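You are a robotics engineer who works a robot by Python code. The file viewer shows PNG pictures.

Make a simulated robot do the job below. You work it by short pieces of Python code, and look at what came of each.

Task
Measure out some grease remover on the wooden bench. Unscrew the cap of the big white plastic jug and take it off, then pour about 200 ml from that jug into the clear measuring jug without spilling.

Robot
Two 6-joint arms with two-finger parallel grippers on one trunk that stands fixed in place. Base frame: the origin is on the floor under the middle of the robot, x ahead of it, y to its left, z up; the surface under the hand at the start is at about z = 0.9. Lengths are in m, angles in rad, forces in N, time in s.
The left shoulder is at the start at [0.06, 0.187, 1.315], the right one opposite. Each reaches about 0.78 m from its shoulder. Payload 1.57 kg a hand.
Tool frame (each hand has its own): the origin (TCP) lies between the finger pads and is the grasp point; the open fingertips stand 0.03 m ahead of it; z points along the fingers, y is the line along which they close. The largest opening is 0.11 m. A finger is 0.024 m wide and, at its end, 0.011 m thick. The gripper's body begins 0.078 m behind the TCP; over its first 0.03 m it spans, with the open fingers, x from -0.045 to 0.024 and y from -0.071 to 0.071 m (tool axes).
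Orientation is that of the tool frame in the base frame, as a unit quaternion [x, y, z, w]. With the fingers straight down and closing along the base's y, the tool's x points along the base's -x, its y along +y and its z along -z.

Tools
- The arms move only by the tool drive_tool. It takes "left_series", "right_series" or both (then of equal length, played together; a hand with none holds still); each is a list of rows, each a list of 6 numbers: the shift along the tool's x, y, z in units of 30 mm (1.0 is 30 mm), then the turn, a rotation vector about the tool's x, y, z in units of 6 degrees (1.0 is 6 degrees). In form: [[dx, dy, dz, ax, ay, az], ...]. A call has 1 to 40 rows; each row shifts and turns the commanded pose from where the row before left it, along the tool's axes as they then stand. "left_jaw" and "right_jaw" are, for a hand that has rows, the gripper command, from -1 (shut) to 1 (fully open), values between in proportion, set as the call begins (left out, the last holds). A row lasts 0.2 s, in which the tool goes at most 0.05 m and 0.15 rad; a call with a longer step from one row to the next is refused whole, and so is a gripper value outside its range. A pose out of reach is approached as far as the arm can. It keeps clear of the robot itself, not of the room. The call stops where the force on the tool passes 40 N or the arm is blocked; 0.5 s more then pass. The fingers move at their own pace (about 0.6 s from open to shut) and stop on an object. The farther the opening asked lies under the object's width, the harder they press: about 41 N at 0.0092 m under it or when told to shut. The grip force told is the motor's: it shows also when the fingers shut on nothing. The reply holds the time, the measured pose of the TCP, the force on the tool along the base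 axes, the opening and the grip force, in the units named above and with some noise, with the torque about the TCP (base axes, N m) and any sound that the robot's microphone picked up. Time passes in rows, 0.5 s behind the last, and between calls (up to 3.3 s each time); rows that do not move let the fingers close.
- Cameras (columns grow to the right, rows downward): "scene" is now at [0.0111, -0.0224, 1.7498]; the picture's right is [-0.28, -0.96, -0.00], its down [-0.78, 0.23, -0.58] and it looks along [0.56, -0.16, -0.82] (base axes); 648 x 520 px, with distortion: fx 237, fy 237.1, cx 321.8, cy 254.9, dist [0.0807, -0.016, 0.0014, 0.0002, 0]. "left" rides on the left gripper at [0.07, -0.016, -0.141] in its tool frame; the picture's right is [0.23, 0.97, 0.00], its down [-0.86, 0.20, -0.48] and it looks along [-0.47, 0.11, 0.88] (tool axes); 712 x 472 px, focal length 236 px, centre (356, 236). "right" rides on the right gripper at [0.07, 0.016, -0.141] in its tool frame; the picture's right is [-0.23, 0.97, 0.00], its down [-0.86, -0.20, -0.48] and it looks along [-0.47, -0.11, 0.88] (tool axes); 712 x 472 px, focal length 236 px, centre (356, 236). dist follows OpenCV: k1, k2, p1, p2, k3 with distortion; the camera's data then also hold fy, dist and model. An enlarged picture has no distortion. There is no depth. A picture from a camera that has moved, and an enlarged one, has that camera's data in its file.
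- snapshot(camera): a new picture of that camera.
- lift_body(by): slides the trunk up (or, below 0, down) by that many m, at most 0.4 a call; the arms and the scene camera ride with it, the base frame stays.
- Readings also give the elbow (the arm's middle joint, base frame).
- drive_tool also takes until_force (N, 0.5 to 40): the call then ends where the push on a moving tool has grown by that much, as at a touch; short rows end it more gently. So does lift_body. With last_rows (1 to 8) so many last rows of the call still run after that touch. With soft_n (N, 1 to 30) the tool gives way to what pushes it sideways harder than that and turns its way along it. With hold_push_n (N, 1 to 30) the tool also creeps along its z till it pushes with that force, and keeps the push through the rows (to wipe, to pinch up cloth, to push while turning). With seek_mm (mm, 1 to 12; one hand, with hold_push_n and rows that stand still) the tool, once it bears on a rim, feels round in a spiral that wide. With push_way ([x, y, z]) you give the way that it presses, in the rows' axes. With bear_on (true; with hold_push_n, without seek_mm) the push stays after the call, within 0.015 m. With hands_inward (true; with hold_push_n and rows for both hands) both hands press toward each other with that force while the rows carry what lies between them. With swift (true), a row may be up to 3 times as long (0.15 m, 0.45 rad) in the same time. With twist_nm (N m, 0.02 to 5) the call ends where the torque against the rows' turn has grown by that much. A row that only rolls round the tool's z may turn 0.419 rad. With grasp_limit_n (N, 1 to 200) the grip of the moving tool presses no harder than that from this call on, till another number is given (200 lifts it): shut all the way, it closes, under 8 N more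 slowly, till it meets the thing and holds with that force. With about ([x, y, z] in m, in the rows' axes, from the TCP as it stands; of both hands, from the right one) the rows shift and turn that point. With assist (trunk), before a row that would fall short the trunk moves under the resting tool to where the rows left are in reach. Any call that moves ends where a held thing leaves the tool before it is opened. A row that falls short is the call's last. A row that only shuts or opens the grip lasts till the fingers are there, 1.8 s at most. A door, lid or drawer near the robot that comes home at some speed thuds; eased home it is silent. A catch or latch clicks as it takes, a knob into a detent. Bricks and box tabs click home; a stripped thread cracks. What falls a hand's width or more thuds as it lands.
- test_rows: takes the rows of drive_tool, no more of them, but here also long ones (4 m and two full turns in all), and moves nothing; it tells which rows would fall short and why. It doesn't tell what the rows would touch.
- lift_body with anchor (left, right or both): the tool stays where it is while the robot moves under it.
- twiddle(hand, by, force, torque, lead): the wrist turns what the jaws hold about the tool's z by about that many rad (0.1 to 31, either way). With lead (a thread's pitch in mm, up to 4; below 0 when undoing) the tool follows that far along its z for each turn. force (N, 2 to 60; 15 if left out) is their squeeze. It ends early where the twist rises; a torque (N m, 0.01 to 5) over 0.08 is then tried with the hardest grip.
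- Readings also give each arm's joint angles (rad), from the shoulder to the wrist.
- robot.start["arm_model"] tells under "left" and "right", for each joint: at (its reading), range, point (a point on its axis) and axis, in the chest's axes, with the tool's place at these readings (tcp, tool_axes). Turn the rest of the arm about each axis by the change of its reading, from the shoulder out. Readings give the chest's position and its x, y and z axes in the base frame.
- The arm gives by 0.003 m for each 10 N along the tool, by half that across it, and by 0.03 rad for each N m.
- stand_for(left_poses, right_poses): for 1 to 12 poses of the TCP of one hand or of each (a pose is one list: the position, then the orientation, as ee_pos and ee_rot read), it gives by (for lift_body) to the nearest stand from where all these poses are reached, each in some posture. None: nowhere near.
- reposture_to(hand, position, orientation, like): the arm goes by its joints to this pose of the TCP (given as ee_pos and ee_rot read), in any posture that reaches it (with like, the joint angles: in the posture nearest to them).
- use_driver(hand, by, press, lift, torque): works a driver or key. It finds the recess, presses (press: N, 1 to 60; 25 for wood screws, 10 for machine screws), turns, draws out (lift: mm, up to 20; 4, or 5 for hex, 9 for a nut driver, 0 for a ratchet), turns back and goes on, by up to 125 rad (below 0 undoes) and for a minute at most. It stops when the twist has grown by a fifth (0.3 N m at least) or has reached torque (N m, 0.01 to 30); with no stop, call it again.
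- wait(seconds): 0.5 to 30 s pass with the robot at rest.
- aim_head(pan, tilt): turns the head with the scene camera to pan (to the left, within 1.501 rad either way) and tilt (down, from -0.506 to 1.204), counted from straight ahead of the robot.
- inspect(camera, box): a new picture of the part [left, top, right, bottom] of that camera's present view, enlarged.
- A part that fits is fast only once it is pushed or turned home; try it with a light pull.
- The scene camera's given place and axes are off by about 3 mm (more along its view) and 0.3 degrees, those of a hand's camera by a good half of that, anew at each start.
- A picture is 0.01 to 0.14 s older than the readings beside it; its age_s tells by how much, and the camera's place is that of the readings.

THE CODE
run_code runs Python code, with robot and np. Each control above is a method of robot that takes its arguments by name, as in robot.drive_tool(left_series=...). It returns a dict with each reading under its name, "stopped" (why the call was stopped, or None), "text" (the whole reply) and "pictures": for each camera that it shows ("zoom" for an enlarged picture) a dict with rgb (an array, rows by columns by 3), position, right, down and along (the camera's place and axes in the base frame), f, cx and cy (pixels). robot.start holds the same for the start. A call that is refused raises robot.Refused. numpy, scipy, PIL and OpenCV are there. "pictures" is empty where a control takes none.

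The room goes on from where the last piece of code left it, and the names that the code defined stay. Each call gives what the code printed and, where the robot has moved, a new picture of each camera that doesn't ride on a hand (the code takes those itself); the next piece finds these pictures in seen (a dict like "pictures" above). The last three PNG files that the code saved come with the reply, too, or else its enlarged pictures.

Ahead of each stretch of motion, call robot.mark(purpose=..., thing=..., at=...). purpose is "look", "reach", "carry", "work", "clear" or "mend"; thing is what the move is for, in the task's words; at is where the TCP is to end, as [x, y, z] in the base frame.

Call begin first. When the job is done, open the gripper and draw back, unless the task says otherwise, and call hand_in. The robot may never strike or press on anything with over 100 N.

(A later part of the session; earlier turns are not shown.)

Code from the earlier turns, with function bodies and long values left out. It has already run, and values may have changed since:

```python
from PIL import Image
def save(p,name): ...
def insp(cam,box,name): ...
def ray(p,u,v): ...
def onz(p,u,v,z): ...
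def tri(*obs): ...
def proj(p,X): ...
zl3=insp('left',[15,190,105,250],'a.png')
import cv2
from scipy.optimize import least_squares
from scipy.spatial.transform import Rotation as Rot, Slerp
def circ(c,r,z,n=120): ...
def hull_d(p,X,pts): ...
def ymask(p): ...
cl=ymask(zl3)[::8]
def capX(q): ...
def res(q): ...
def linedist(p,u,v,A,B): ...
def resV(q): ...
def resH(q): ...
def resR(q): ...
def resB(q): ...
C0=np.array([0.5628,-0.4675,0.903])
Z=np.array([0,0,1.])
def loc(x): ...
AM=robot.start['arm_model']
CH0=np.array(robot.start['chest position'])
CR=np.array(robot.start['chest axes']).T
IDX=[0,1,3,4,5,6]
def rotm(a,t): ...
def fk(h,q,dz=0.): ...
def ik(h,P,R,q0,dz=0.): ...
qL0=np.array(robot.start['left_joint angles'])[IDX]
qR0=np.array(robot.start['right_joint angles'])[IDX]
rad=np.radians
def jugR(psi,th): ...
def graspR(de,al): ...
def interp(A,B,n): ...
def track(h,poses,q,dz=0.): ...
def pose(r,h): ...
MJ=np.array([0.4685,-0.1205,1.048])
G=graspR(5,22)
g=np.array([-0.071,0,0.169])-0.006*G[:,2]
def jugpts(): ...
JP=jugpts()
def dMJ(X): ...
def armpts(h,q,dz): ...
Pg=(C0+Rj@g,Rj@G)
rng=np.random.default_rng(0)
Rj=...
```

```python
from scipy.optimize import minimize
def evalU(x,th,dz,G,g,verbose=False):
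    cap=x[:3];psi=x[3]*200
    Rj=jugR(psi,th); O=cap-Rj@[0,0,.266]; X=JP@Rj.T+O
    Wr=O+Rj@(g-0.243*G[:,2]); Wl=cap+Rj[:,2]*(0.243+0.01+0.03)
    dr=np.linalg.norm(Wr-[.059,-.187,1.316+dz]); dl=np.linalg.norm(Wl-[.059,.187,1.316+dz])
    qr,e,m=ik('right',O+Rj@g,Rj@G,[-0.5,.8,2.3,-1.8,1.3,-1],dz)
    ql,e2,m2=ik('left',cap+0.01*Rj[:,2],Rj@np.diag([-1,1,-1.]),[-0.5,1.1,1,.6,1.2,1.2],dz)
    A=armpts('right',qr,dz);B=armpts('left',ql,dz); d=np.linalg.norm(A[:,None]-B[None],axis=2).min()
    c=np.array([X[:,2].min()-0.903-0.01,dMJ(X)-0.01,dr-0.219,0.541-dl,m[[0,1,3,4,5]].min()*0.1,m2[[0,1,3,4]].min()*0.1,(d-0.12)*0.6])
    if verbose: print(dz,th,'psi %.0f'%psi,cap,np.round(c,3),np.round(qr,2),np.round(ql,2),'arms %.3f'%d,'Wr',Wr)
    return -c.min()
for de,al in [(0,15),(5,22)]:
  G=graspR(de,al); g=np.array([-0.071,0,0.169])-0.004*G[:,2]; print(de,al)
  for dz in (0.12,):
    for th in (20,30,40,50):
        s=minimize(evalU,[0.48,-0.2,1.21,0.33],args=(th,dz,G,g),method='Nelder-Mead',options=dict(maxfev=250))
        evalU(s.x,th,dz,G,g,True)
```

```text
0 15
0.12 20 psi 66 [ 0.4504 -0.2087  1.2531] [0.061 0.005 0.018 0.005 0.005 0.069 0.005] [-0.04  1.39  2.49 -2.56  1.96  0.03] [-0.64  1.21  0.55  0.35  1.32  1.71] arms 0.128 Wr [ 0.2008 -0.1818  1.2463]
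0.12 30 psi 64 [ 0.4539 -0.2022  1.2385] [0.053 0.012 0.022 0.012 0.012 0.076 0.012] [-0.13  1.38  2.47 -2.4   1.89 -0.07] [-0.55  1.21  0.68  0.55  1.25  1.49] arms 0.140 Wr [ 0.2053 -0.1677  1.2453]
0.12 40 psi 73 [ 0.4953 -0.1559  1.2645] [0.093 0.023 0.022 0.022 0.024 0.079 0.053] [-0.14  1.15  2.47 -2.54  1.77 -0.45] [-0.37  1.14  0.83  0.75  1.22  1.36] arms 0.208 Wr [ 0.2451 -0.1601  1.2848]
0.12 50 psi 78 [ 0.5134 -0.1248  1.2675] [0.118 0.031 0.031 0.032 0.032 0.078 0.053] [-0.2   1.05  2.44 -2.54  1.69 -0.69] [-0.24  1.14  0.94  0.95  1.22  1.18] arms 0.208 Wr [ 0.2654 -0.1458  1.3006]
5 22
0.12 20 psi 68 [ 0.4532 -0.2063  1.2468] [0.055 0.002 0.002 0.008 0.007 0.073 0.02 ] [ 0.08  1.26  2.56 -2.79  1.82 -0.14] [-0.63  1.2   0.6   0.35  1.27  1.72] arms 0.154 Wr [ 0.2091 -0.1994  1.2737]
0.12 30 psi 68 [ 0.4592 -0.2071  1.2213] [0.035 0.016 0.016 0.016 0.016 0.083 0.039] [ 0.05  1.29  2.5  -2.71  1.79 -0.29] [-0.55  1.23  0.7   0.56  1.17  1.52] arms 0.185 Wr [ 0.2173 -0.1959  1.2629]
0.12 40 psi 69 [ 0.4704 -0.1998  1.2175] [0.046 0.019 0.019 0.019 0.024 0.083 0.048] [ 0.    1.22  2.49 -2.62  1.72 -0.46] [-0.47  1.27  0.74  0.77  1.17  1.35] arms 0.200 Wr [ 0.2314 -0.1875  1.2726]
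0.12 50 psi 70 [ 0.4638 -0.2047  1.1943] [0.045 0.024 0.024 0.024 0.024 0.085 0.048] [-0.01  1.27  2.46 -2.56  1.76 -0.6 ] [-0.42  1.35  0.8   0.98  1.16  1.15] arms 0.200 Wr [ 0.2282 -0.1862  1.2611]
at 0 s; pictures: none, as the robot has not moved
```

```python
G=graspR(3,20); g=np.array([-0.071,0,0.167])-0.002*G[:,2]
s=minimize(evalU,[0.49,-0.16,1.25,0.36],args=(45,0.12,G,g),method='Nelder-Mead',options=dict(maxfev=400)); evalU(s.x,45,0.12,G,g,True); XU=s.x
def rows_from(start,poses):
    rows=[];P,R=start
    for P2,R2 in poses:
        rows.append([float(v) for v in np.r_[R.T@(P2-P)/0.03,np.degrees(Rot.from_matrix(R.T@R2).as_rotvec())/6]]); P,R=P2,R2
    return rows
def ease(n,a=0.25):
    t=(np.arange(n)+0.5)/n; v=np.minimum(1,np.minimum(t,1-t)/a); s=np.cumsum(v); return s/s[-1]
def path(A,B,n,via=None,a=0.25):
    sl=Slerp([0,1],Rot.from_matrix([A[1],B[1]])); out=[]
    for t in ease(n,a):
        t=min(t,1.); P=A[0]+(B[0]-A[0])*t if via is None else (1-t)**2*A[0]+2*t*(1-t)*np.array(via)+t*t*B[0]
        out.append((P,sl(t).as_matrix()))
    return out
def maxstep(rows):
    r=np.array(rows); return round(np.linalg.norm(r[:,:3],axis=1).max()*0.03,4), round(rad(np.linalg.norm(r[:,3:],axis=1).max()*6),3)
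def jaw(gap): return gap/0.11*2-1
Rj=jugR(12.6,0); Pg=(C0+Rj@g,Rj@G); Ppre=(Pg[0]-0.065*Pg[1][:,2],Pg[1])
RU=jugR(XU[3]*200,45); RL=RU@np.diag([-1,1,-1.])
ql=ik('left',XU[:3]+0.01*RU[:,2],RL,[-0.5,1.1,1,.6,1.2,1.2],0.12)[0]; print('left at cap',ql)
RLw=RL@rotm(Z,ql[5]+1.2)    # J7 about -1.2 for now
Lwait=(np.array([0.49,-0.03,1.23]),RLw)
cmd={'left':pose(robot.start,'left'),'right':pose(robot.start,'right')}
N=20
pr=path(cmd['right'],Ppre,N,via=Ppre[0]-0.06*Pg[1][:,2]+[-0.04,-0.02,0.07]); pl=path(cmd['left'],Lwait,N,a=0.15)
rr=rows_from(cmd['right'],pr); rl=rows_from(cmd['left'],pl); print(maxstep(rr),maxstep(rl))
def handpts(P,R,gap,h):
    X=[[x,y,z] for x in(-.045,-.01,.024) for y in(-.071,-.035,0,.035,.071) for z in(-.078,-.108,-.14)]
    X+=[[x,sg*(gap/2+t),z] for x in(-.012,.012) for sg in(-1,1) for t,z in[(0,.03),(.011,.03),(.016,0),(.017,-.04)]]
    sy=1 if h=='right' else -1
    X+=[[.07+a,sy*.016+b,-.15+c] for a in(-.02,.025) for b in(-.02,.02) for c in(-.02,.02)]
    return np.array(X)@R.T+P
tr=track('right',pr,qR0); tl=track('left',pl,qL0)
for i in range(1,N,2):
    A=armpts('right',tr[i][0],0);B=armpts('left',tl[i][0],0);HL=handpts(*pl[i],0.08,'left');HR=handpts(*pr[i],0.042,'right')
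    print(i,pr[i][0],np.round(tr[i][0],2),np.round(tl[i][0],2),'m %.2f %.2f'%(tr[i][2].min(),tl[i][2].min()),'arm-arm %.3f arm-hand %.3f mj %.3f %.3f'%(np.linalg.norm(A[:,None]-B[None],axis=2).min(),np.linalg.norm(A[:,None]-HL[None],axis=2).min(),dMJ(A),dMJ(HL)))
print(robot.test_rows(left_series=rl,right_series=rr)['text'])
```

```text
0.12 45 psi 73 [ 0.4866 -0.1754  1.2293] [0.068 0.027 0.027 0.027 0.027 0.085 0.05 ] [-0.06  1.18  2.45 -2.59  1.71 -0.57] [-0.38  1.23  0.85  0.88  1.16  1.25] arms 0.203 Wr [ 0.2464 -0.1761  1.2773]
left at cap [-0.3805  1.226   0.8526  0.8759  1.1601  1.2508]
(np.float64(0.0254), np.float64(0.14)) (np.float64(0.0077), np.float64(0.081))
1 [ 0.3252 -0.3475  1.3527] [ 0.51  0.09  1.62 -0.04  1.44 -0.55] [-0.64  0.54  1.14  0.02  1.44  0.59] m 0.40 0.56 arm-arm 0.276 arm-hand 0.210 mj 0.441 0.233
3 [ 0.3409 -0.3542  1.3251] [ 0.43  0.16  1.65 -0.15  1.36 -0.56] [-0.58  0.49  1.25  0.09  1.31  0.4 ] m 0.48 0.70 arm-arm 0.278 arm-hand 0.220 mj 0.412 0.220
5 [ 0.3647 -0.3647  1.2836] [ 0.31  0.29  1.68 -0.34  1.24 -0.56] [-0.51  0.47  1.35  0.18  1.2   0.16] m 0.60 0.78 arm-arm 0.271 arm-hand 0.199 mj 0.364 0.207
7 [ 0.3881 -0.3755  1.243 ] [ 0.21  0.43  1.71 -0.55  1.15 -0.54] [-0.44  0.47  1.41  0.3   1.12 -0.1 ] m 0.74 0.78 arm-arm 0.251 arm-hand 0.168 mj 0.317 0.193
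9 [ 0.4098 -0.3859  1.2055] [ 0.13  0.57  1.74 -0.78  1.08 -0.48] [-0.36  0.49  1.44  0.43  1.09 -0.38] m 0.83 0.81 arm-arm 0.224 arm-hand 0.140 mj 0.273 0.180
11 [ 0.4299 -0.396   1.1712] [ 0.07  0.71  1.77 -1.04  1.04 -0.41] [-0.29  0.54  1.43  0.55  1.11 -0.65] m 0.80 0.86 arm-arm 0.212 arm-hand 0.133 mj 0.234 0.168
13 [ 0.4483 -0.4059  1.14  ] [ 0.04  0.86  1.79 -1.31  1.05 -0.32] [-0.22  0.62  1.39  0.65  1.16 -0.89] m 0.78 0.85 arm-arm 0.216 arm-hand 0.110 mj 0.198 0.157
15 [ 0.4643 -0.4149  1.1132] [ 0.03  0.99  1.81 -1.58  1.09 -0.26] [-0.17  0.72  1.3   0.72  1.25 -1.1 ] m 0.76 0.76 arm-arm 0.235 arm-hand 0.116 mj 0.160 0.147
17 [ 0.4736 -0.4205  1.0978] [ 0.04  1.08  1.82 -1.75  1.14 -0.23] [-0.12  0.83  1.18  0.77  1.35 -1.26] m 0.75 0.65 arm-arm 0.257 arm-hand 0.134 mj 0.137 0.140
19 [ 0.4766 -0.4223  1.0929] [ 0.04  1.11  1.82 -1.8   1.16 -0.22] [-0.11  0.87  1.12  0.78  1.4  -1.3 ] m 0.74 0.61 arm-arm 0.265 arm-hand 0.142 mj 0.129 0.137
every row is in reach
at 0 s; pictures: scene
```

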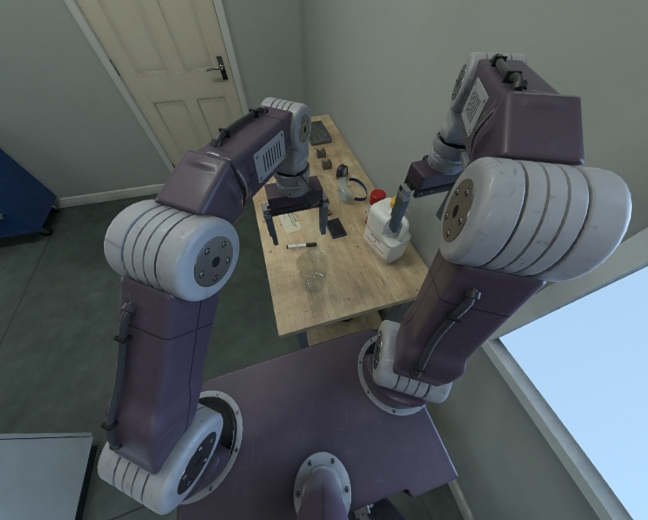

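```python
Lwait=(np.array([0.49,-0.02,1.23]),RLw)
def tcp_for(psi,th,pt,loc_pt):
    Rj=jugR(psi,th); return (pt+Rj@(g-np.array(loc_pt)),Rj@G)
D=np.array([0,0,0.12])
PU=tcp_for(XU[3]*200,45,XU[:3]-D,[0,0,.266])
Rs=interp(cmd['right'],Ppre,4)+[Pg]+interp(Pg,PU,5)
Ls=interp(cmd['left'],Lwait,4)+[Lwait]*6
capP=XU[:3]-D+0.01*RU[:,2]
for a in (2.6,1.3,0,-1.3,-2.7):
    Ls.append((capP,RL@rotm(Z,ql[5]+a))); Rs.append(PU)
Ls.append((capP+0.035*RU[:,2],Ls[-1][1]));Rs.append(PU)
Laway=(np.array([0.56,0.06,1.15]),rotm(Z,0.3)@Ls[-1][1]); Ls.append(Laway);Rs.append(PU)
for psi,th,h in [(70,70,.14),(68,90,.10),(66,110,.08),(66,125,.07)]:
    Rs.append(tcp_for(psi,th,MJ+[0,0,h]-D,[0,0,.262]));Ls.append(Laway)
r=robot.test_rows(left_series=rows_from(cmd['left'],Ls),right_series=rows_from(cmd['right'],Rs)); print(r['text'])
for i,(a,b) in enumerate(zip(track('right',Rs,qR0),track('left',Ls,qL0))):
    A=armpts('right',a[0],0);B=armpts('left',b[0],0);HL=handpts(*Ls[i],0.07,'left')
    print(i+1,np.round(a[0],2),np.round(b[0],2),'%.2f %.2f'%(a[2].min(),b[2].min()),'%.3f %.3f'%(np.linalg.norm(A[:,None]-B[None],axis=2).min(),np.linalg.norm(A[:,None]-HL[None],axis=2).min()))
```

```text
every row is in reach
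1 [ 0.3   0.26  1.68 -0.36  1.27 -0.58] [-0.51  0.46  1.35  0.17  1.21  0.19] 0.57 0.78 0.267 0.199
2 [ 0.13  0.49  1.77 -0.77  1.11 -0.51] [-0.35  0.49  1.45  0.43  1.09 -0.39] 0.79 0.80 0.232 0.148
3 [ 0.04  0.78  1.84 -1.27  1.05 -0.35] [-0.2   0.63  1.39  0.66  1.18 -0.94] 0.73 0.83 0.223 0.128
4 [ 0.04  1.11  1.82 -1.8   1.16 -0.22] [-0.09  0.87  1.13  0.78  1.41 -1.32] 0.74 0.60 0.274 0.153
5 [ 0.2   1.21  1.66 -1.93  1.11 -0.28] [-0.09  0.87  1.13  0.78  1.41 -1.32] 0.90 0.60 0.320 0.203
6 [ 0.13  1.19  1.86 -2.1   1.24 -0.24] [-0.09  0.87  1.13  0.78  1.41 -1.32] 0.70 0.60 0.307 0.188
7 [ 0.07  1.19  2.04 -2.24  1.38 -0.25] [-0.09  0.87  1.13  0.78  1.41 -1.32] 0.53 0.60 0.300 0.184
8 [ 0.02  1.2   2.19 -2.36  1.52 -0.31] [-0.09  0.87  1.13  0.78  1.41 -1.32] 0.37 0.60 0.296 0.186
9 [-0.02  1.19  2.33 -2.47  1.63 -0.42] [-0.09  0.87  1.13  0.78  1.41 -1.32] 0.23 0.60 0.293 0.192
10 [-0.06  1.18  2.45 -2.59  1.71 -0.57] [-0.09  0.87  1.13  0.78  1.41 -1.32] 0.11 0.60 0.290 0.199
11 [-0.06  1.18  2.45 -2.59  1.71 -0.57] [-0.38  1.23  0.85  0.88  1.16 -2.6 ] 0.11 0.40 0.203 0.114
12 [-0.06  1.18  2.45 -2.59  1.71 -0.57] [-0.38  1.23  0.85  0.88  1.16 -1.3 ] 0.11 0.82 0.203 0.083
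13 [-0.06  1.18  2.45 -2.59  1.71 -0.57] [-0.38  1.23  0.85  0.88  1.16 -0.  ] 0.11 0.82 0.203 0.105
14 [-0.06  1.18  2.45 -2.59  1.71 -0.57] [-0.38  1.23  0.85  0.88  1.16  1.3 ] 0.11 0.82 0.203 0.088
15 [-0.06  1.18  2.45 -2.59  1.71 -0.57] [-0.38  1.23  0.85  0.88  1.16  2.7 ] 0.11 0.30 0.203 0.089
16 [-0.06  1.18  2.45 -2.59  1.71 -0.57] [-0.33  1.16  0.88  0.85  1.21  2.7 ] 0.11 0.30 0.233 0.112
17 [-0.06  1.18  2.45 -2.59  1.71 -0.57] [0.09 1.08 1.02 0.84 1.26 2.58] 0.11 0.42 0.375 0.309
18 [-0.54  1.21  2.34 -1.97  1.56 -0.88] [0.09 1.08 1.02 0.84 1.26 2.58] 0.23 0.42 0.252 0.261
19 [-0.64  1.3   2.15 -1.78  1.58 -1.28] [0.09 1.08 1.02 0.84 1.26 2.58] 0.41 0.42 0.228 0.243
20 [-0.71  1.36  1.97 -1.66  1.66 -1.73] [0.09 1.08 1.02 0.84 1.26 2.58] 0.35 0.42 0.213 0.216
21 [-0.74  1.42  1.84 -1.65  1.74 -2.05] [0.09 1.08 1.02 0.84 1.26 2.58] 0.27 0.42 0.210 0.197
at 0 s; pictures: scene
```

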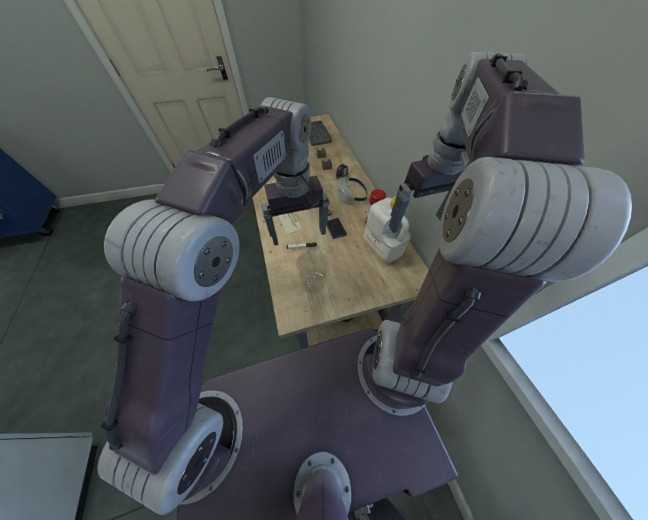

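```python
def show(r):
    print('t',r['t'],'stopped',r['stopped'])
    for h in('left','right'):
        P,R=pose(r,h); e=np.degrees(Rot.from_matrix(R@cmd[h][1].T).as_rotvec())
        print(' ',h,P,'dP',np.round((P-cmd[h][0])*1000,1),'dR',np.round(e,1),'F',r[h+'_force'],'T',r[h+'_ft_torque'],'gap',r[h+'_finger_gap'],r[h+'_finger_force'],r[h+'_joint angles'])
    for k in r:
        if 'sound' in k or 'heard' in k: print(k,r[k])
def move(left=None,right=None,**kw):
    a={}
    if left: a['left_series']=rows_from(cmd['left'],left)
    if right: a['right_series']=rows_from(cmd['right'],right)
    r=robot.drive_tool(**a,**kw)
    for h,ps in(('left',left),('right',right)):
        if ps: cmd[h]=ps[-1] if not r['stopped'] else pose(r,h)
    return r
def snap(cam,name=None):
    p=robot.snapshot(camera=cam)['pictures'][cam]
    if name: save(p,name)
    return p
pl=path(cmd['left'],Lwait,N,a=0.15)
robot.mark(purpose='reach',thing='handle of the big white plastic jug',at=[float(v) for v in Pg[0]])
r=move(pl,pr,left_jaw=jaw(0.07),right_jaw=jaw(0.042)); show(r); print(r['text'])
R1=snap('right','a.png'); L1=snap('left','b.png')
```

```text
t 5.3 stopped None
  left [ 0.488  -0.0183  1.2308] dP [-2.   1.7  0.8] dR [ 0.  -0.  -0.1] F [-0.2, -0.2, -0.3] T [0.04, 0.03, 0.01] gap 0.0699 0.1 [-0.086, 0.838, 0.0, 1.171, 0.778, 1.4, -1.335]
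  right [ 0.4764 -0.4202  1.0944] dP [-0.2  2.1  1.5] dR [ 0.2 -0.3  0.1] F [0.6, -0.1, -0.2] T [0.01, -0.04, -0.01] gap 0.0417 0.1 [0.038, 1.086, 0.0, 1.85, -1.806, 1.166, -0.204]
t: 5.3
left_ee_pos: [0.488, -0.0183, 1.2308]
left_ee_rot: [0.511, 0.77, -0.366, 0.111]
left_force: [-0.2, -0.2, -0.3]
left_ft_torque: [0.04, 0.03, 0.01]
left_finger_gap: 0.0699
left_finger_force: 0.1
left_joint angles: [-0.086, 0.838, 0.0, 1.171, 0.778, 1.4, -1.335]
left_elbow: [0.2919, 0.1669, 1.4792]
right_ee_pos: [0.4764, -0.4202, 1.0944]
right_ee_rot: [0.652, -0.496, 0.458, 0.344]
right_force: [0.6, -0.1, -0.2]
right_ft_torque: [0.01, -0.04, -0.01]
right_finger_gap: 0.0417
right_finger_force: 0.1
right_joint angles: [0.038, 1.086, 0.0, 1.85, -1.806, 1.166, -0.204]
right_elbow: [0.3296, -0.199, 1.4186]
left joints allow a turn about the tool's z of: [1.571, -4.189]
right joints allow a turn about the tool's z of: [3.142, -2.793]
trunk travel left (down, up): [-0.843, 0.147]
chest position: [0.0029, -0.0018, 1.3157]
chest axes: [[1.0, 0.0, -0.002], [0.0, 1.0, 0.0004], [0.002, -0.0004, 1.0]]
head pan, tilt: [-0.286, 0.951]
at 5 s; pictures: scene, a.png, b.png
```

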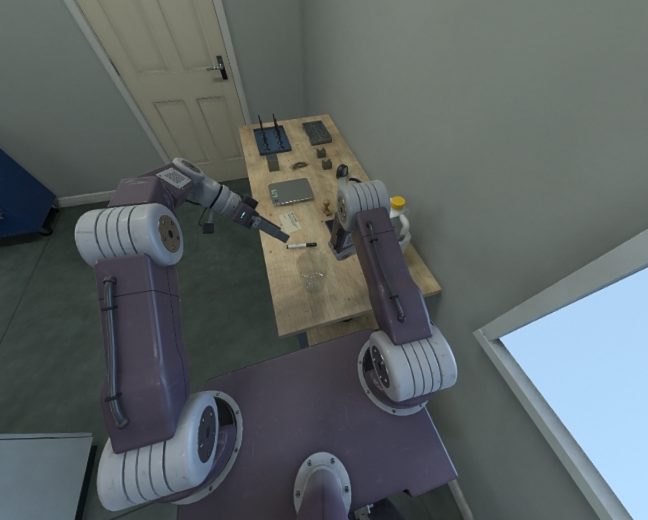

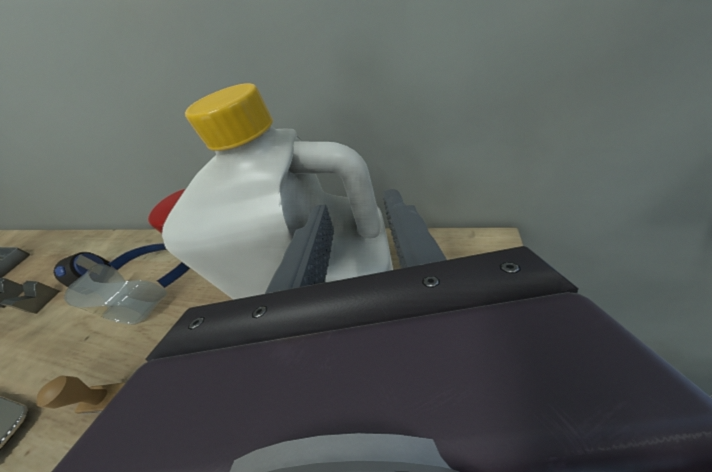

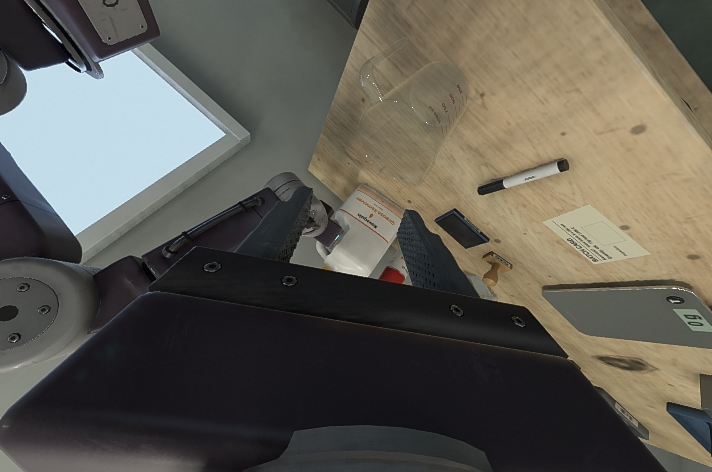

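```python
rpre=r
zr3=insp('right',[170,70,460,290],'a.png')
zs4=insp('scene',[370,185,430,255],'b.png')
zl5=insp('left',[335,30,495,200],'c.png')
def overlay(p,sets,name):
    im=p['rgb'].copy()
    for X,c in sets:
        for u,v in proj(p,X):
            if abs(u)<3000 and abs(v)<3000: cv2.circle(im,(int(round(u)),int(round(v))),1,c,-1)
    Image.fromarray(im).save(name)
P,R=pose(r,'right')
def fingers(P,R,gap): return np.array([[x,sg*(gap/2+t),z] for x in(-.012,.012) for sg in(-1,1) for t in(0,.011) for z in np.linspace(-.02,.03,11)])@R.T+P
H=np.vstack([circ([0.4933,-0.483],0.012,z,30) for z in(1.025,1.07,1.1)])
sets=[(capX([0.5628,-0.4675,1.1688,1.146,0.0235]),(255,0,0)),(H,(0,255,0)),(fingers(P,R,0.0417),(0,255,255))]
overlay(zr3,sets,'a.png');overlay(zs4,sets,'b.png')
overlay(zl5,[(circ(MJ,0.0595,1.0478),(255,0,0)),(circ(MJ,0.0498,0.905),(255,0,0))],'c.png')
```

```text
at 5 s; pictures: a.png, b.png, c.png
```

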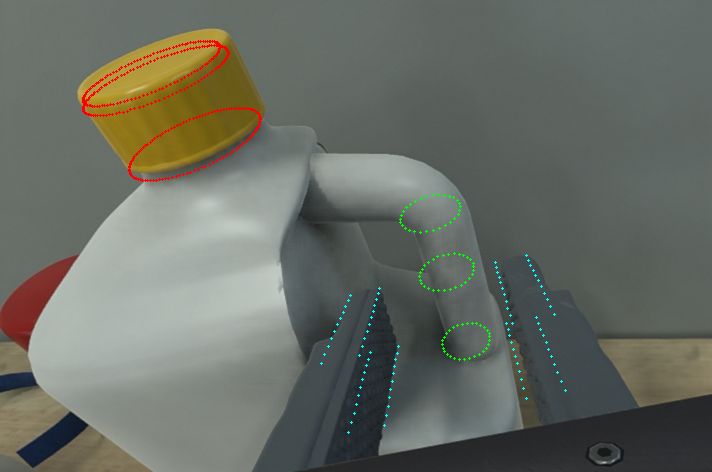

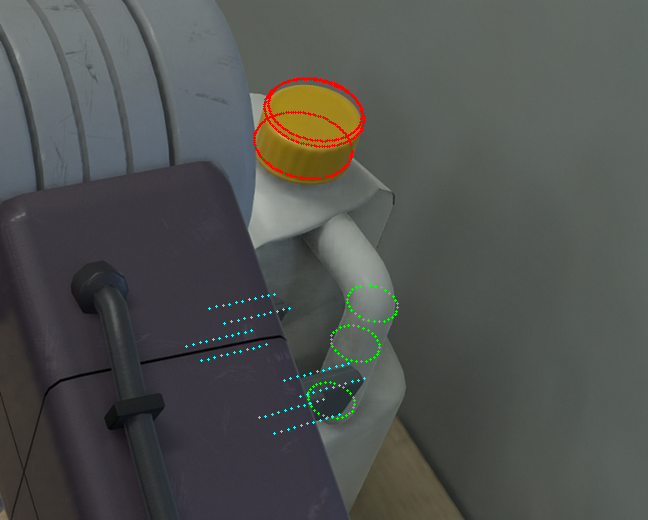

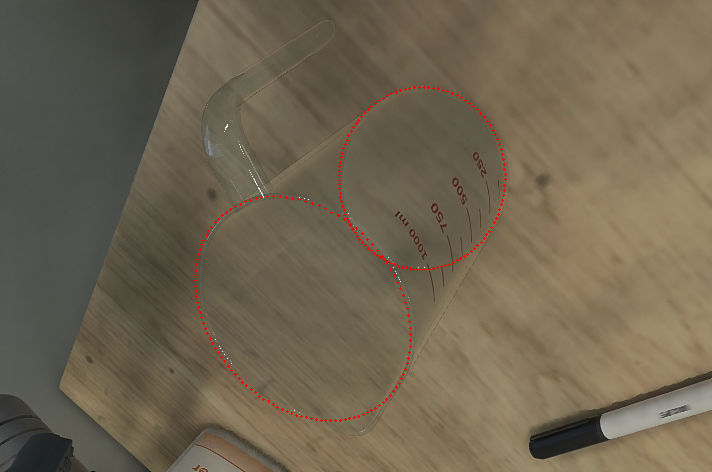

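```python
c3=ymask(zr3)[::6]; c4=ymask(zs4)[::5]
def res(q): return np.r_[hull_d(zl3,capX(q),cl)*0.3,hull_d(zr3,capX(q),c3),hull_d(zs4,capX(q),c4)*0.7]
s=least_squares(res,[0.561,-0.464,1.171,1.147,0.0235],diff_step=1e-4,x_scale=0.01); print('cap',s.x,np.std(s.fun)); CAP0=s.x
robot.mark(purpose='reach',thing='handle of the big white plastic jug',at=[float(v) for v in Pg[0]])
r=move(right=path(cmd['right'],Pg,8),until_force=8); show(r)
if not r['stopped']:
    Rg=snap('right','a.png')
    r=move(right=[cmd['right']]*2,right_jaw=-1); show(r)
    zr4=insp('right',[60,30,460,300],'b.png')
```

```text
cap [ 0.5591 -0.464   1.1719  1.1497  0.0231] 2.2647284151043574
t 8.4 stopped None
  left [ 0.488  -0.0188  1.2307] dP [-2.   1.2  0.7] dR [ 0.  -0.  -0.1] F [-0.1, -0.6, 0.6] T [0.0, -0.01, 0.01] gap 0.0699 0.1 [-0.086, 0.838, 0.0, 1.173, 0.778, 1.4, -1.335]
  right [ 0.4927 -0.4803  1.072 ] dP [-0.3  0.9  1.3] dR [ 0.  -0.2  0. ] F [0.0, 0.2, 0.4] T [0.01, -0.01, -0.01] gap 0.0417 0.0 [0.192, 1.187, 0.0, 1.689, -1.934, 1.114, -0.258]
t 9.2 stopped None
  left [ 0.4882 -0.0182  1.2323] dP [-1.8  1.8  2.3] dR [ 0.  -0.  -0.1] F [-0.1, -0.3, 0.0] T [0.0, 0.02, -0.01] gap 0.0699 0.1 [-0.086, 0.84, 0.0, 1.171, 0.778, 1.4, -1.333]
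  right [ 0.4927 -0.4807  1.0718] dP [-0.3  0.5  1.1] dR [-0.2 -0.1 -0.1] F [-0.9, -0.6, 1.6] T [-0.09, -0.07, 0.05] gap 0.0243 41.4 [0.192, 1.194, 0.0, 1.684, -1.932, 1.121, -0.26]
at 9 s; pictures: scene, a.png, b.png
```

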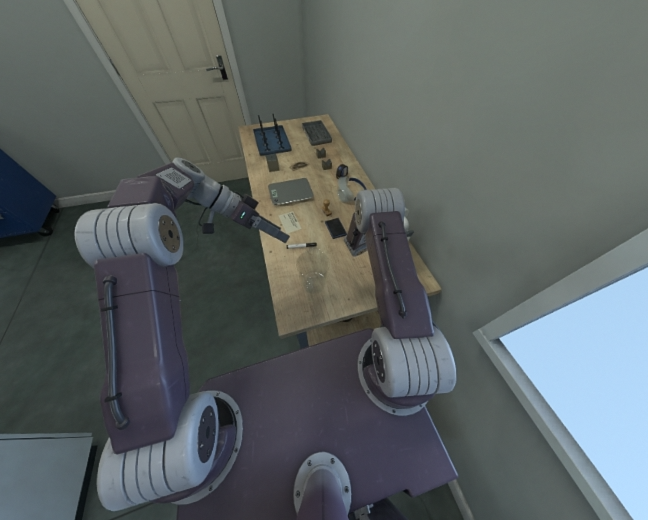

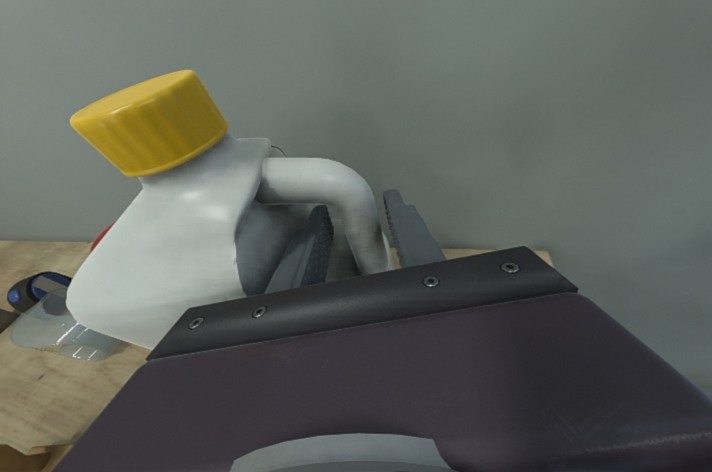

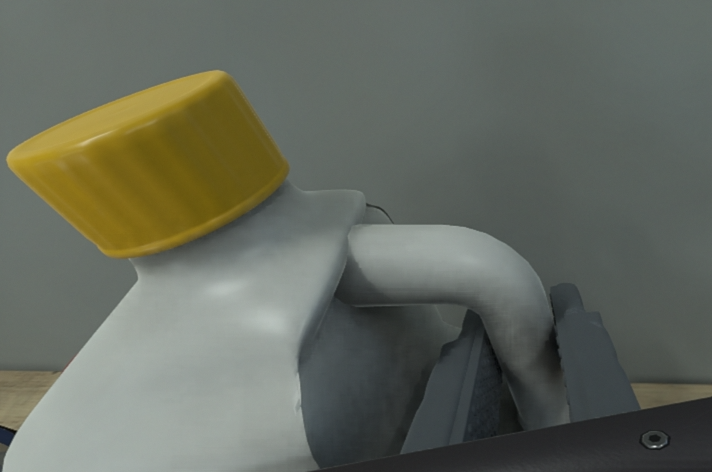

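```python
rgrip=r; Rg2=snap('right')
robot.mark(purpose='carry',thing='big white plastic jug',at=[float(v) for v in PU[0]+D])
P1=(cmd['right'][0]+[-0.003,0.004,0.03],cmd['right'][1])
r=move(right=path(cmd['right'],P1,5)+[P1]*3); show(r); print(r['text'])
R2=snap('right','a.png'); zl6=insp('left',[300,170,420,290],'b.png')
```

```text
t 11.8 stopped None
  left [ 0.4884 -0.0182  1.2315] dP [-1.6  1.8  1.5] dR [ 0.   0.3 -0.1] F [-0.6, 0.3, 0.5] T [-0.01, 0.05, -0.01] gap 0.0699 0.0 [-0.086, 0.834, 0.0, 1.176, 0.778, 1.398, -1.335]
  right [ 0.4896 -0.4756  1.101 ] dP [-0.4  1.6  0.3] dR [-0.1  0.2  0. ] F [-0.7, -0.7, -10.3] T [-0.16, 0.61, -0.01] gap 0.0243 40.2 [0.182, 1.084, 0.0, 1.775, -1.911, 1.114, -0.286]
t: 11.8
left_ee_pos: [0.4884, -0.0182, 1.2315]
left_ee_rot: [0.51, 0.77, -0.367, 0.109]
left_force: [-0.6, 0.3, 0.5]
left_mean force: [-0.09, 0.08, 0.23]
left_ft_torque: [-0.01, 0.05, -0.01]
left_finger_gap: 0.0699
left_finger_force: 0.0
left_joint angles: [-0.086, 0.834, 0.0, 1.176, 0.778, 1.398, -1.335]
left_elbow: [0.292, 0.1673, 1.4816]
right_ee_pos: [0.4896, -0.4756, 1.101]
right_ee_rot: [0.653, -0.494, 0.456, 0.348]
right_force: [-0.7, -0.7, -10.3]
right_mean force: [-0.03, -0.01, -8.8]
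right_ft_torque: [-0.16, 0.61, -0.01]
right_finger_gap: 0.0243
right_finger_force: 40.2
right_joint angles: [0.182, 1.084, 0.0, 1.775, -1.911, 1.114, -0.286]
right_elbow: [0.3241, -0.2379, 1.4175]
right joints allow a turn about the tool's z of: [3.316, -2.618]
trunk travel left (down, up): [-0.843, 0.147]
chest position: [0.0045, -0.0023, 1.3154]
chest axes: [[1.0, 0.0, -0.0031], [0.0, 1.0, 0.0015], [0.0031, -0.0015, 1.0]]
head pan, tilt: [-0.286, 0.951]
at 12 s; pictures: scene, a.png, b.png
```

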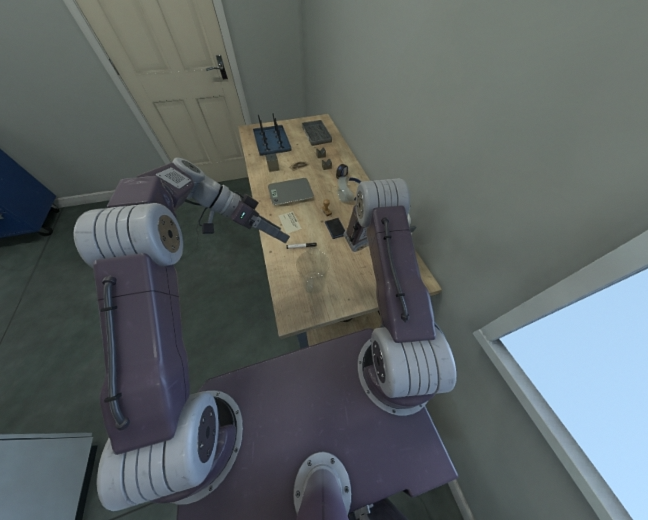

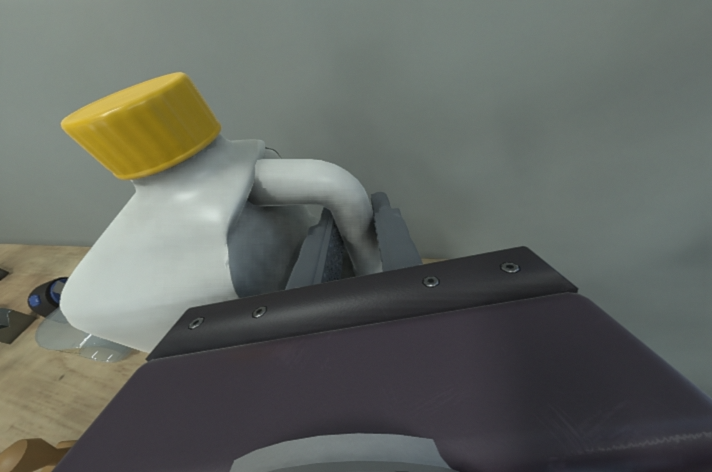

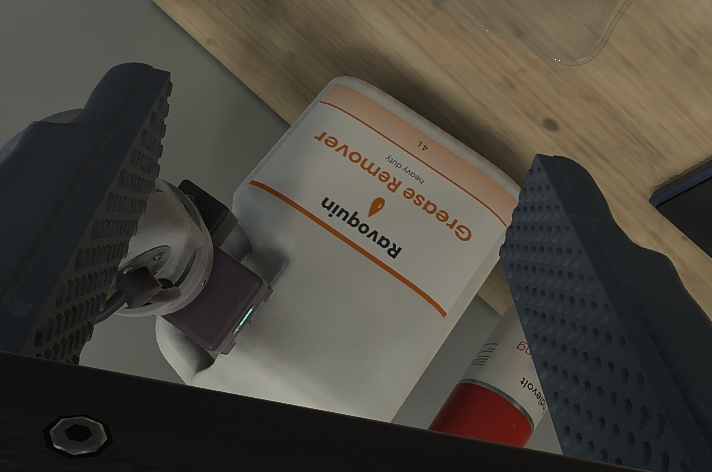

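```python
# cap pose in the right tool frame, from the right camera
def capX3(c,a,r=0.0233,h=0.0228):
    a=a/np.linalg.norm(a); e1=np.cross(a,[0.3,0.5,0.1]);e1/=np.linalg.norm(e1);e2=np.cross(a,e1)
    t=np.linspace(0,2*np.pi,120,endpoint=False)[:,None]; ring=np.cos(t)*e1+np.sin(t)*e2
    return np.vstack([c+(r-0.0015)*ring,c-0.0015*a+r*ring,c-h*a+r*ring])
cg=ymask(Rg)[::4]
def res(q): 
    X=capX3(q[:3],Z,q[3],q[4]); return np.r_[hull_d(zl3,X,cl)*0.15,hull_d(zr3,X,c3),hull_d(zs4,X,c4)*0.3,hull_d(Rg,X,cg)*2]
s=least_squares(res,[0.56,-0.464,1.171,0.0233,0.023],diff_step=1e-4,x_scale=0.01); print('cap',s.x,np.std(s.fun)); CAP0=s.x
Pr,Rr=pose(rgrip,'right'); print('cap top in tool',Rr.T@(CAP0[:3]-Pr),'model',G.T@([0,0,.266]-g))
A=(cmd['right'][0]+D,cmd['right'][1]); PUw=(PU[0]+D,PU[1])
LA=(cmd['left'][0]+D,cmd['left'][1]); Lpre=(XU[:3]+0.065*RU[:,2],RL@rotm(Z,ql[5]+2.65))
N=22
pr=path(A,PUw,N,via=[0.44,-0.40,1.225]); pl=path(LA,Lpre,N)
qR=np.array(r['right_joint angles'])[IDX]; qL=np.array(r['left_joint angles'])[IDX]
tr=track('right',pr,qR,.12); tl=track('left',pl,qL,.12)
def jugworld(P,R,X): return (X-g)@(R@G.T).T+P
print(maxstep(rows_from(A,pr)),maxstep(rows_from(LA,pl)))
for i in range(1,N,2):
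    X=jugworld(*pr[i],JP); HL=handpts(*pl[i],0.07,'left')
    can=np.hypot(np.maximum(np.linalg.norm(X[:,:2]-[0.704,-0.473],axis=1)-0.034,0),np.maximum(X[:,2]-1.085,0)).min()
    print(i,pr[i][0],np.round(tr[i][0],2),np.round(tl[i][0],2),'m %.2f %.2f'%(tr[i][2].min(),tl[i][2].min()),'zmin %.3f mj %.3f can %.3f ymin %.3f lefthand %.3f'%(X[:,2].min(),dMJ(X),can,X[:,1].min(),np.linalg.norm(X[:,None]-HL[None],axis=2).min()))
```

```text
cap [ 0.5615 -0.4671  1.1689  0.0246  0.0197] 4.26004947384106
cap top in tool [ 0.0931 -0.07   -0.0279] model [ 0.0943 -0.0709 -0.0284]
(np.float64(0.0127), np.float64(0.078)) (np.float64(0.0081), np.float64(0.088))
1 [ 0.4878 -0.4738  1.2209] [ 0.18  1.1   1.77 -1.94  1.12 -0.29] [-0.09  0.87  1.13  0.78  1.4  -1.35] m 0.80 0.61 zmin 1.050 mj 0.226 can 0.026 ymin -0.535 lefthand 0.356
3 [ 0.4817 -0.4634  1.2213] [ 0.17  1.1   1.85 -2.01  1.16 -0.26] [-0.11  0.89  1.12  0.79  1.39 -1.44] m 0.72 0.62 zmin 1.043 mj 0.214 can 0.033 ymin -0.528 lefthand 0.328
5 [ 0.4726 -0.4453  1.2216] [ 0.14  1.09  1.97 -2.11  1.25 -0.23] [-0.13  0.91  1.11  0.79  1.36 -1.59] m 0.59 0.64 zmin 1.031 mj 0.186 can 0.053 ymin -0.517 lefthand 0.284
7 [ 0.4643 -0.4246  1.2215] [ 0.11  1.1   2.09 -2.21  1.34 -0.22] [-0.16  0.93  1.09  0.8   1.34 -1.76] m 0.48 0.67 zmin 1.019 mj 0.156 can 0.081 ymin -0.506 lefthand 0.234
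9 [ 0.4577 -0.4029  1.2208] [ 0.09  1.12  2.19 -2.29  1.44 -0.23] [-0.19  0.96  1.07  0.81  1.32 -1.92] m 0.38 0.69 zmin 1.008 mj 0.131 can 0.108 ymin -0.495 lefthand 0.192
11 [ 0.453  -0.3802  1.2195] [ 0.06  1.13  2.27 -2.37  1.53 -0.27] [-0.21  1.    1.04  0.82  1.3  -2.08] m 0.30 0.71 zmin 0.999 mj 0.102 can 0.135 ymin -0.482 lefthand 0.154
13 [ 0.45   -0.3566  1.2176] [ 0.03  1.15  2.34 -2.43  1.6  -0.33] [-0.24  1.03  1.01  0.83  1.28 -2.24] m 0.23 0.73 zmin 0.992 mj 0.077 can 0.161 ymin -0.468 lefthand 0.108
15 [ 0.4487 -0.332   1.2152] [-0.    1.17  2.39 -2.49  1.66 -0.41] [-0.26  1.07  0.97  0.83  1.27 -2.4 ] m 0.17 0.60 zmin 0.986 mj 0.058 can 0.183 ymin -0.453 lefthand 0.074
17 [ 0.4491 -0.3088  1.2125] [-0.03  1.18  2.43 -2.55  1.7  -0.49] [-0.29  1.1   0.92  0.84  1.26 -2.54] m 0.14 0.46 zmin 0.983 mj 0.046 can 0.196 ymin -0.437 lefthand 0.053
19 [ 0.4501 -0.2945  1.2107] [-0.05  1.18  2.45 -2.58  1.71 -0.55] [-0.3   1.13  0.9   0.84  1.25 -2.62] m 0.12 0.38 zmin 0.982 mj 0.039 can 0.199 ymin -0.427 lefthand 0.041
21 [ 0.4505 -0.2896  1.21  ] [-0.06  1.18  2.45 -2.59  1.71 -0.57] [-0.3   1.14  0.88  0.84  1.25 -2.65] m 0.11 0.35 zmin 0.981 mj 0.037 can 0.200 ymin -0.423 lefthand 0.037
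at 12 s; pictures: none, as the robot has not moved
```

```python
robot.mark(purpose='carry',thing='big white plastic jug',at=[float(v) for v in PUw[0]])
r=robot.lift_body(by=0.12)
cmd['right']=A; cmd['left']=LA; show(r); print(r['chest position'])
ok=not r['stopped'] and np.linalg.norm(pose(r,'right')[0]-A[0])<0.006 and np.linalg.norm(pose(r,'left')[0]-LA[0])<0.006
if ok:
    r=move(pl,pr); show(r)
    L2=snap('left','a.png'); R3=snap('right','b.png')
```

```text
t 13.8 stopped None
  left [ 0.4901 -0.0188  1.3506] dP [0.1 1.2 0.6] dR [ 0.   0.3 -0.1] F [0.1, 0.6, -0.4] T [0.02, 0.0, -0.04] gap 0.0699 0.0 [-0.084, 0.836, 0.0, 1.178, 0.778, 1.398, -1.339]
  right [ 0.4902 -0.476   1.2203] dP [ 0.2  1.2 -0.4] dR [-0.2 -0.2  0. ] F [0.1, 0.4, -8.6] T [-0.2, 0.59, -0.03] gap 0.0243 40.7 [0.18, 1.089, 0.0, 1.775, -1.916, 1.119, -0.274]
[0.0049, -0.0019, 1.4353]
t 19.3 stopped None
  left [ 0.4981 -0.1292  1.2763] dP [-1.7  2.2  1.1] dR [ 0.2 -0.1  0.1] F [-0.4, -0.5, -0.9] T [-0.02, 0.02, 0.0] gap 0.0699 0.0 [-0.304, 1.086, 0.0, 0.974, 0.85, 1.222, -2.681]
  right [ 0.4503 -0.2881  1.2106] dP [-0.2  1.5  0.6] dR [-0.1 -0.1  0.1] F [0.5, 0.2, -10.1] T [0.06, 0.05, -0.05] gap 0.0243 40.7 [-0.077, 1.176, 0.0, 2.477, -2.574, 1.726, -0.55]
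at 19 s; pictures: scene, a.png, b.png
```

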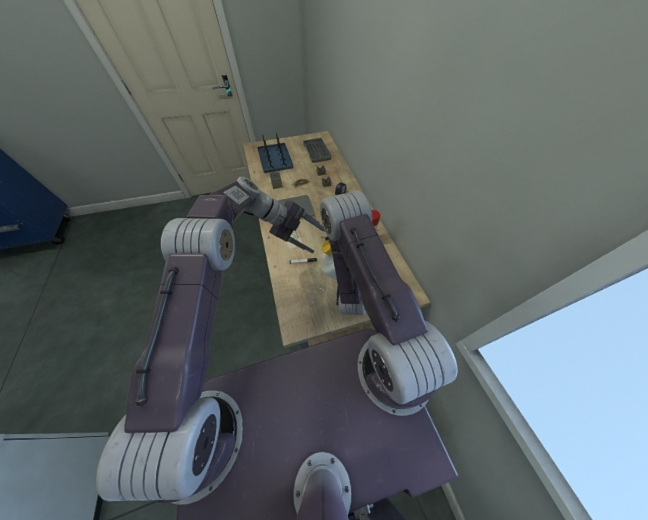

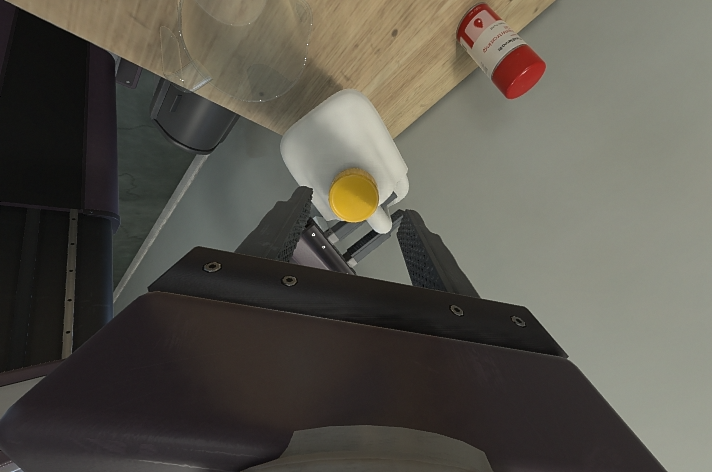

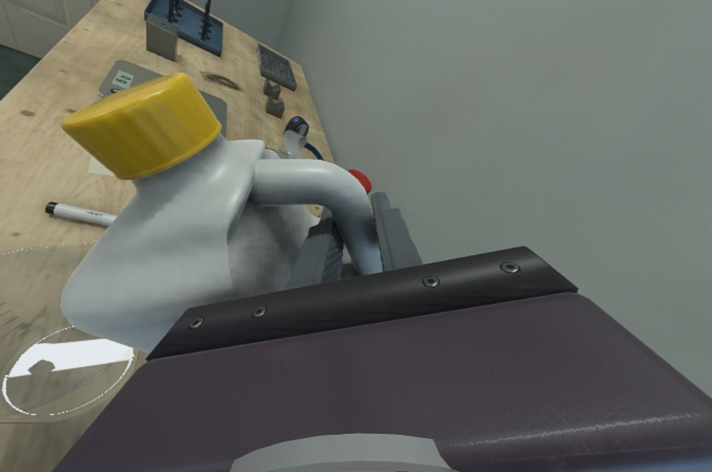

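```python
rU=r
za=insp('left',[285,150,430,245],'a.png'); zb=insp('right',[40,55,250,195],'b.png')
def ymask2(p,s=170):
    h=cv2.cvtColor(cv2.GaussianBlur(p['rgb'],(3,3),0),cv2.COLOR_RGB2HSV); m=((h[...,0]>18)&(h[...,0]<35)&(h[...,1]>s)).astype(np.uint8)
    m=cv2.morphologyEx(m,cv2.MORPH_OPEN,np.ones((5,5)))
    cs,_=cv2.findContours(m,cv2.RETR_EXTERNAL,cv2.CHAIN_APPROX_NONE); c=max(cs,key=cv2.contourArea)
    mm=np.zeros_like(m); cv2.fillPoly(mm,[cv2.convexHull(c)],1); return cv2.findContours(mm,cv2.RETR_EXTERNAL,cv2.CHAIN_APPROX_NONE)[0][0][:,0,:]
ca=ymask2(za,150)[::4]; cb=ymask2(zb,140)[::10]
from scipy.spatial import ConvexHull
def hull_d(p,X,pts):
    E=ConvexHull(proj(p,X)).equations; return -(np.asarray(pts)@E[:,:2].T+E[:,2]).max(1)
def capX3(c,a,r=0.0233,h=0.0228,fl=0.0008):
    a=a/np.linalg.norm(a); e1=np.cross(a,[0.9,-0.5,0.1]);e1/=np.linalg.norm(e1);e2=np.cross(a,e1)
    t=np.linspace(0,2*np.pi,120,endpoint=False)[:,None]; ring=np.cos(t)*e1+np.sin(t)*e2
    return np.vstack([c+(r-0.002)*ring,c-0.0006*a+(r-.0006)*ring,c-0.002*a+r*ring,c-(h-.001)*a+(r+fl)*ring,c-h*a+r*ring])
def res(q):
    X=capX3(q[:3],RU@[q[3],q[4],1],q[5],q[6],0); return np.r_[hull_d(za,X,ca),hull_d(zb,X,cb)*0.5]
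s=least_squares(res,np.r_[XU[:3],0,0,0.0235,0.023],x_scale=[.01]*3+[.3]*2+[.01]*2); print(s.x,np.std(s.fun)); CU=s.x
Pl,Rl=pose(rU,'left');Pr,Rr=pose(rU,'right'); ax=RU@[CU[3],CU[4],1]; ax/=np.linalg.norm(ax)
print('in left tool',Rl.T@(CU[:3]-Pl),Rl.T@ax,' in right tool',Rr.T@(CU[:3]-Pr),'vs plan (u,v,w)',RU.T@(CU[:3]-XU[:3]))
X=capX3(CU[:3],ax,CU[5],CU[6],0)
overlay(za,[(X[::3],(255,0,0)),(fingers(Pl,Rl,.0699),(0,255,255))],'a.png');overlay(zb,[(X[::2],(255,0,0))],'b.png')
# upright fit for comparison
c3=ymask2(zr3,140)[::6];cg=ymask2(Rg,140)[::4]
def res(q): 
    X=capX3(q[:3],Z,q[3],q[4],0); return np.r_[hull_d(zl3,X,cl)*0.1,hull_d(zr3,X,c3),hull_d(zs4,X,c4)*0.2,hull_d(Rg,X,cg)*2]
s=least_squares(res,[0.56,-0.464,1.171,0.0233,0.023],x_scale=0.01); print('cap upright',s.x,np.std(s.fun)); CAP0=s.x
Pq,Rq=pose(rgrip,'right'); print(Rq.T@(CAP0[:3]-Pq))
```

```text
[ 0.4812 -0.172   1.2326  0.1265 -0.1404  0.0228  0.0241] 2.572991424471604
in left tool [-0.004  -0.0017  0.0633] [ 0.1887  0.0138 -0.9819]  in right tool [ 0.0945 -0.0693 -0.0342] vs plan (u,v,w) [-0.0012  0.0061  0.0035]
cap upright [ 0.5581 -0.4644  1.1722  0.0237  0.0221] 0.9587045060985586
[ 0.0951 -0.0675 -0.0323]
at 19 s; pictures: a.png, b.png
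```

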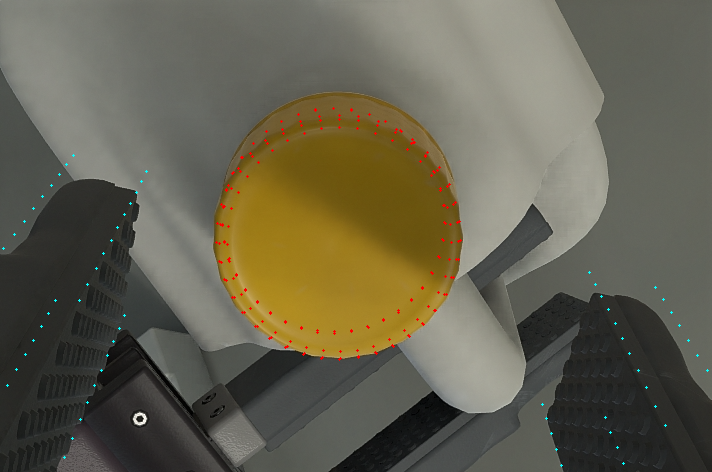

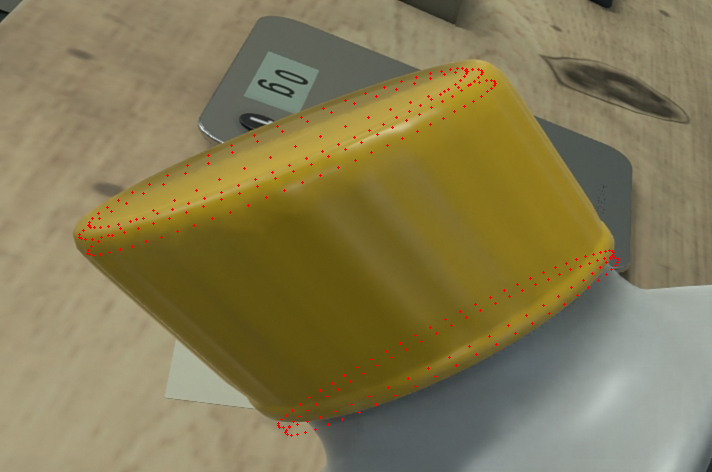

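```python
ca=np.array([(340,92),(300,98),(265,118),(240,146),(224,187),(214,240),(222,281),(249,323),(293,351),(338,358),(385,349),(425,322),(452,283),(461,238),(452,184),(436,145),(410,117),(378,98)])
cb=np.array([(73,236),(82,220),(150,181),(250,130),(350,91),(440,64),(478,59),(498,70),(550,146),(600,223),(613,252),(600,278),(540,322),(460,366),(380,402),(310,421),(270,416),(250,400),(170,328),(90,255)])
def res(q):
    X=capX3(q[:3],RU@[q[3],q[4],1],q[5],q[6],0.0004); return np.r_[hull_d(za,X,ca),hull_d(zb,X+q[7:10],cb)*0.7,q[7:10]/0.002,(q[5]-0.0237)/0.0004]
s=least_squares(res,np.r_[XU[:3],0,0,0.0235,0.023,0,0,0],x_scale=[.01]*3+[.3]*2+[.01]*5); print(s.x,np.std(s.fun)); CU=s.x
ax=RU@[CU[3],CU[4],1]; ax/=np.linalg.norm(ax)
print('in left tool',Rl.T@(CU[:3]-Pl),Rl.T@(CU[:3]+CU[7:10]-Pl),Rl.T@ax,' in right tool',Rr.T@(CU[:3]-Pr),Rr.T@(CU[:3]+CU[7:10]-Pr))
X=capX3(CU[:3],ax,CU[5],CU[6],0.0004)
overlay(za,[(X[::3],(255,0,0))],'a.png');overlay(zb,[(X[::2]+CU[7:10],(255,0,0))],'b.png')
zc=insp('scene',[285,205,355,275],'c.png'); overlay(zc,[(X[::5],(255,0,0)),(fingers(Pl,Rl,.0699),(0,255,255))],'c.png')
```

```text
[ 0.4805 -0.1722  1.2329  0.0261 -0.0208  0.0233  0.0228  0.0008  0.0005
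  0.0011] 1.092446623504066
in left tool [-0.0048 -0.0019  0.0634] [-0.0046 -0.0012  0.0621] [ 0.0369 -0.0039 -0.9993]  in right tool [ 0.0943 -0.0689 -0.0348] [ 0.0956 -0.0686 -0.0347]
at 19 s; pictures: a.png, b.png, c.png
```

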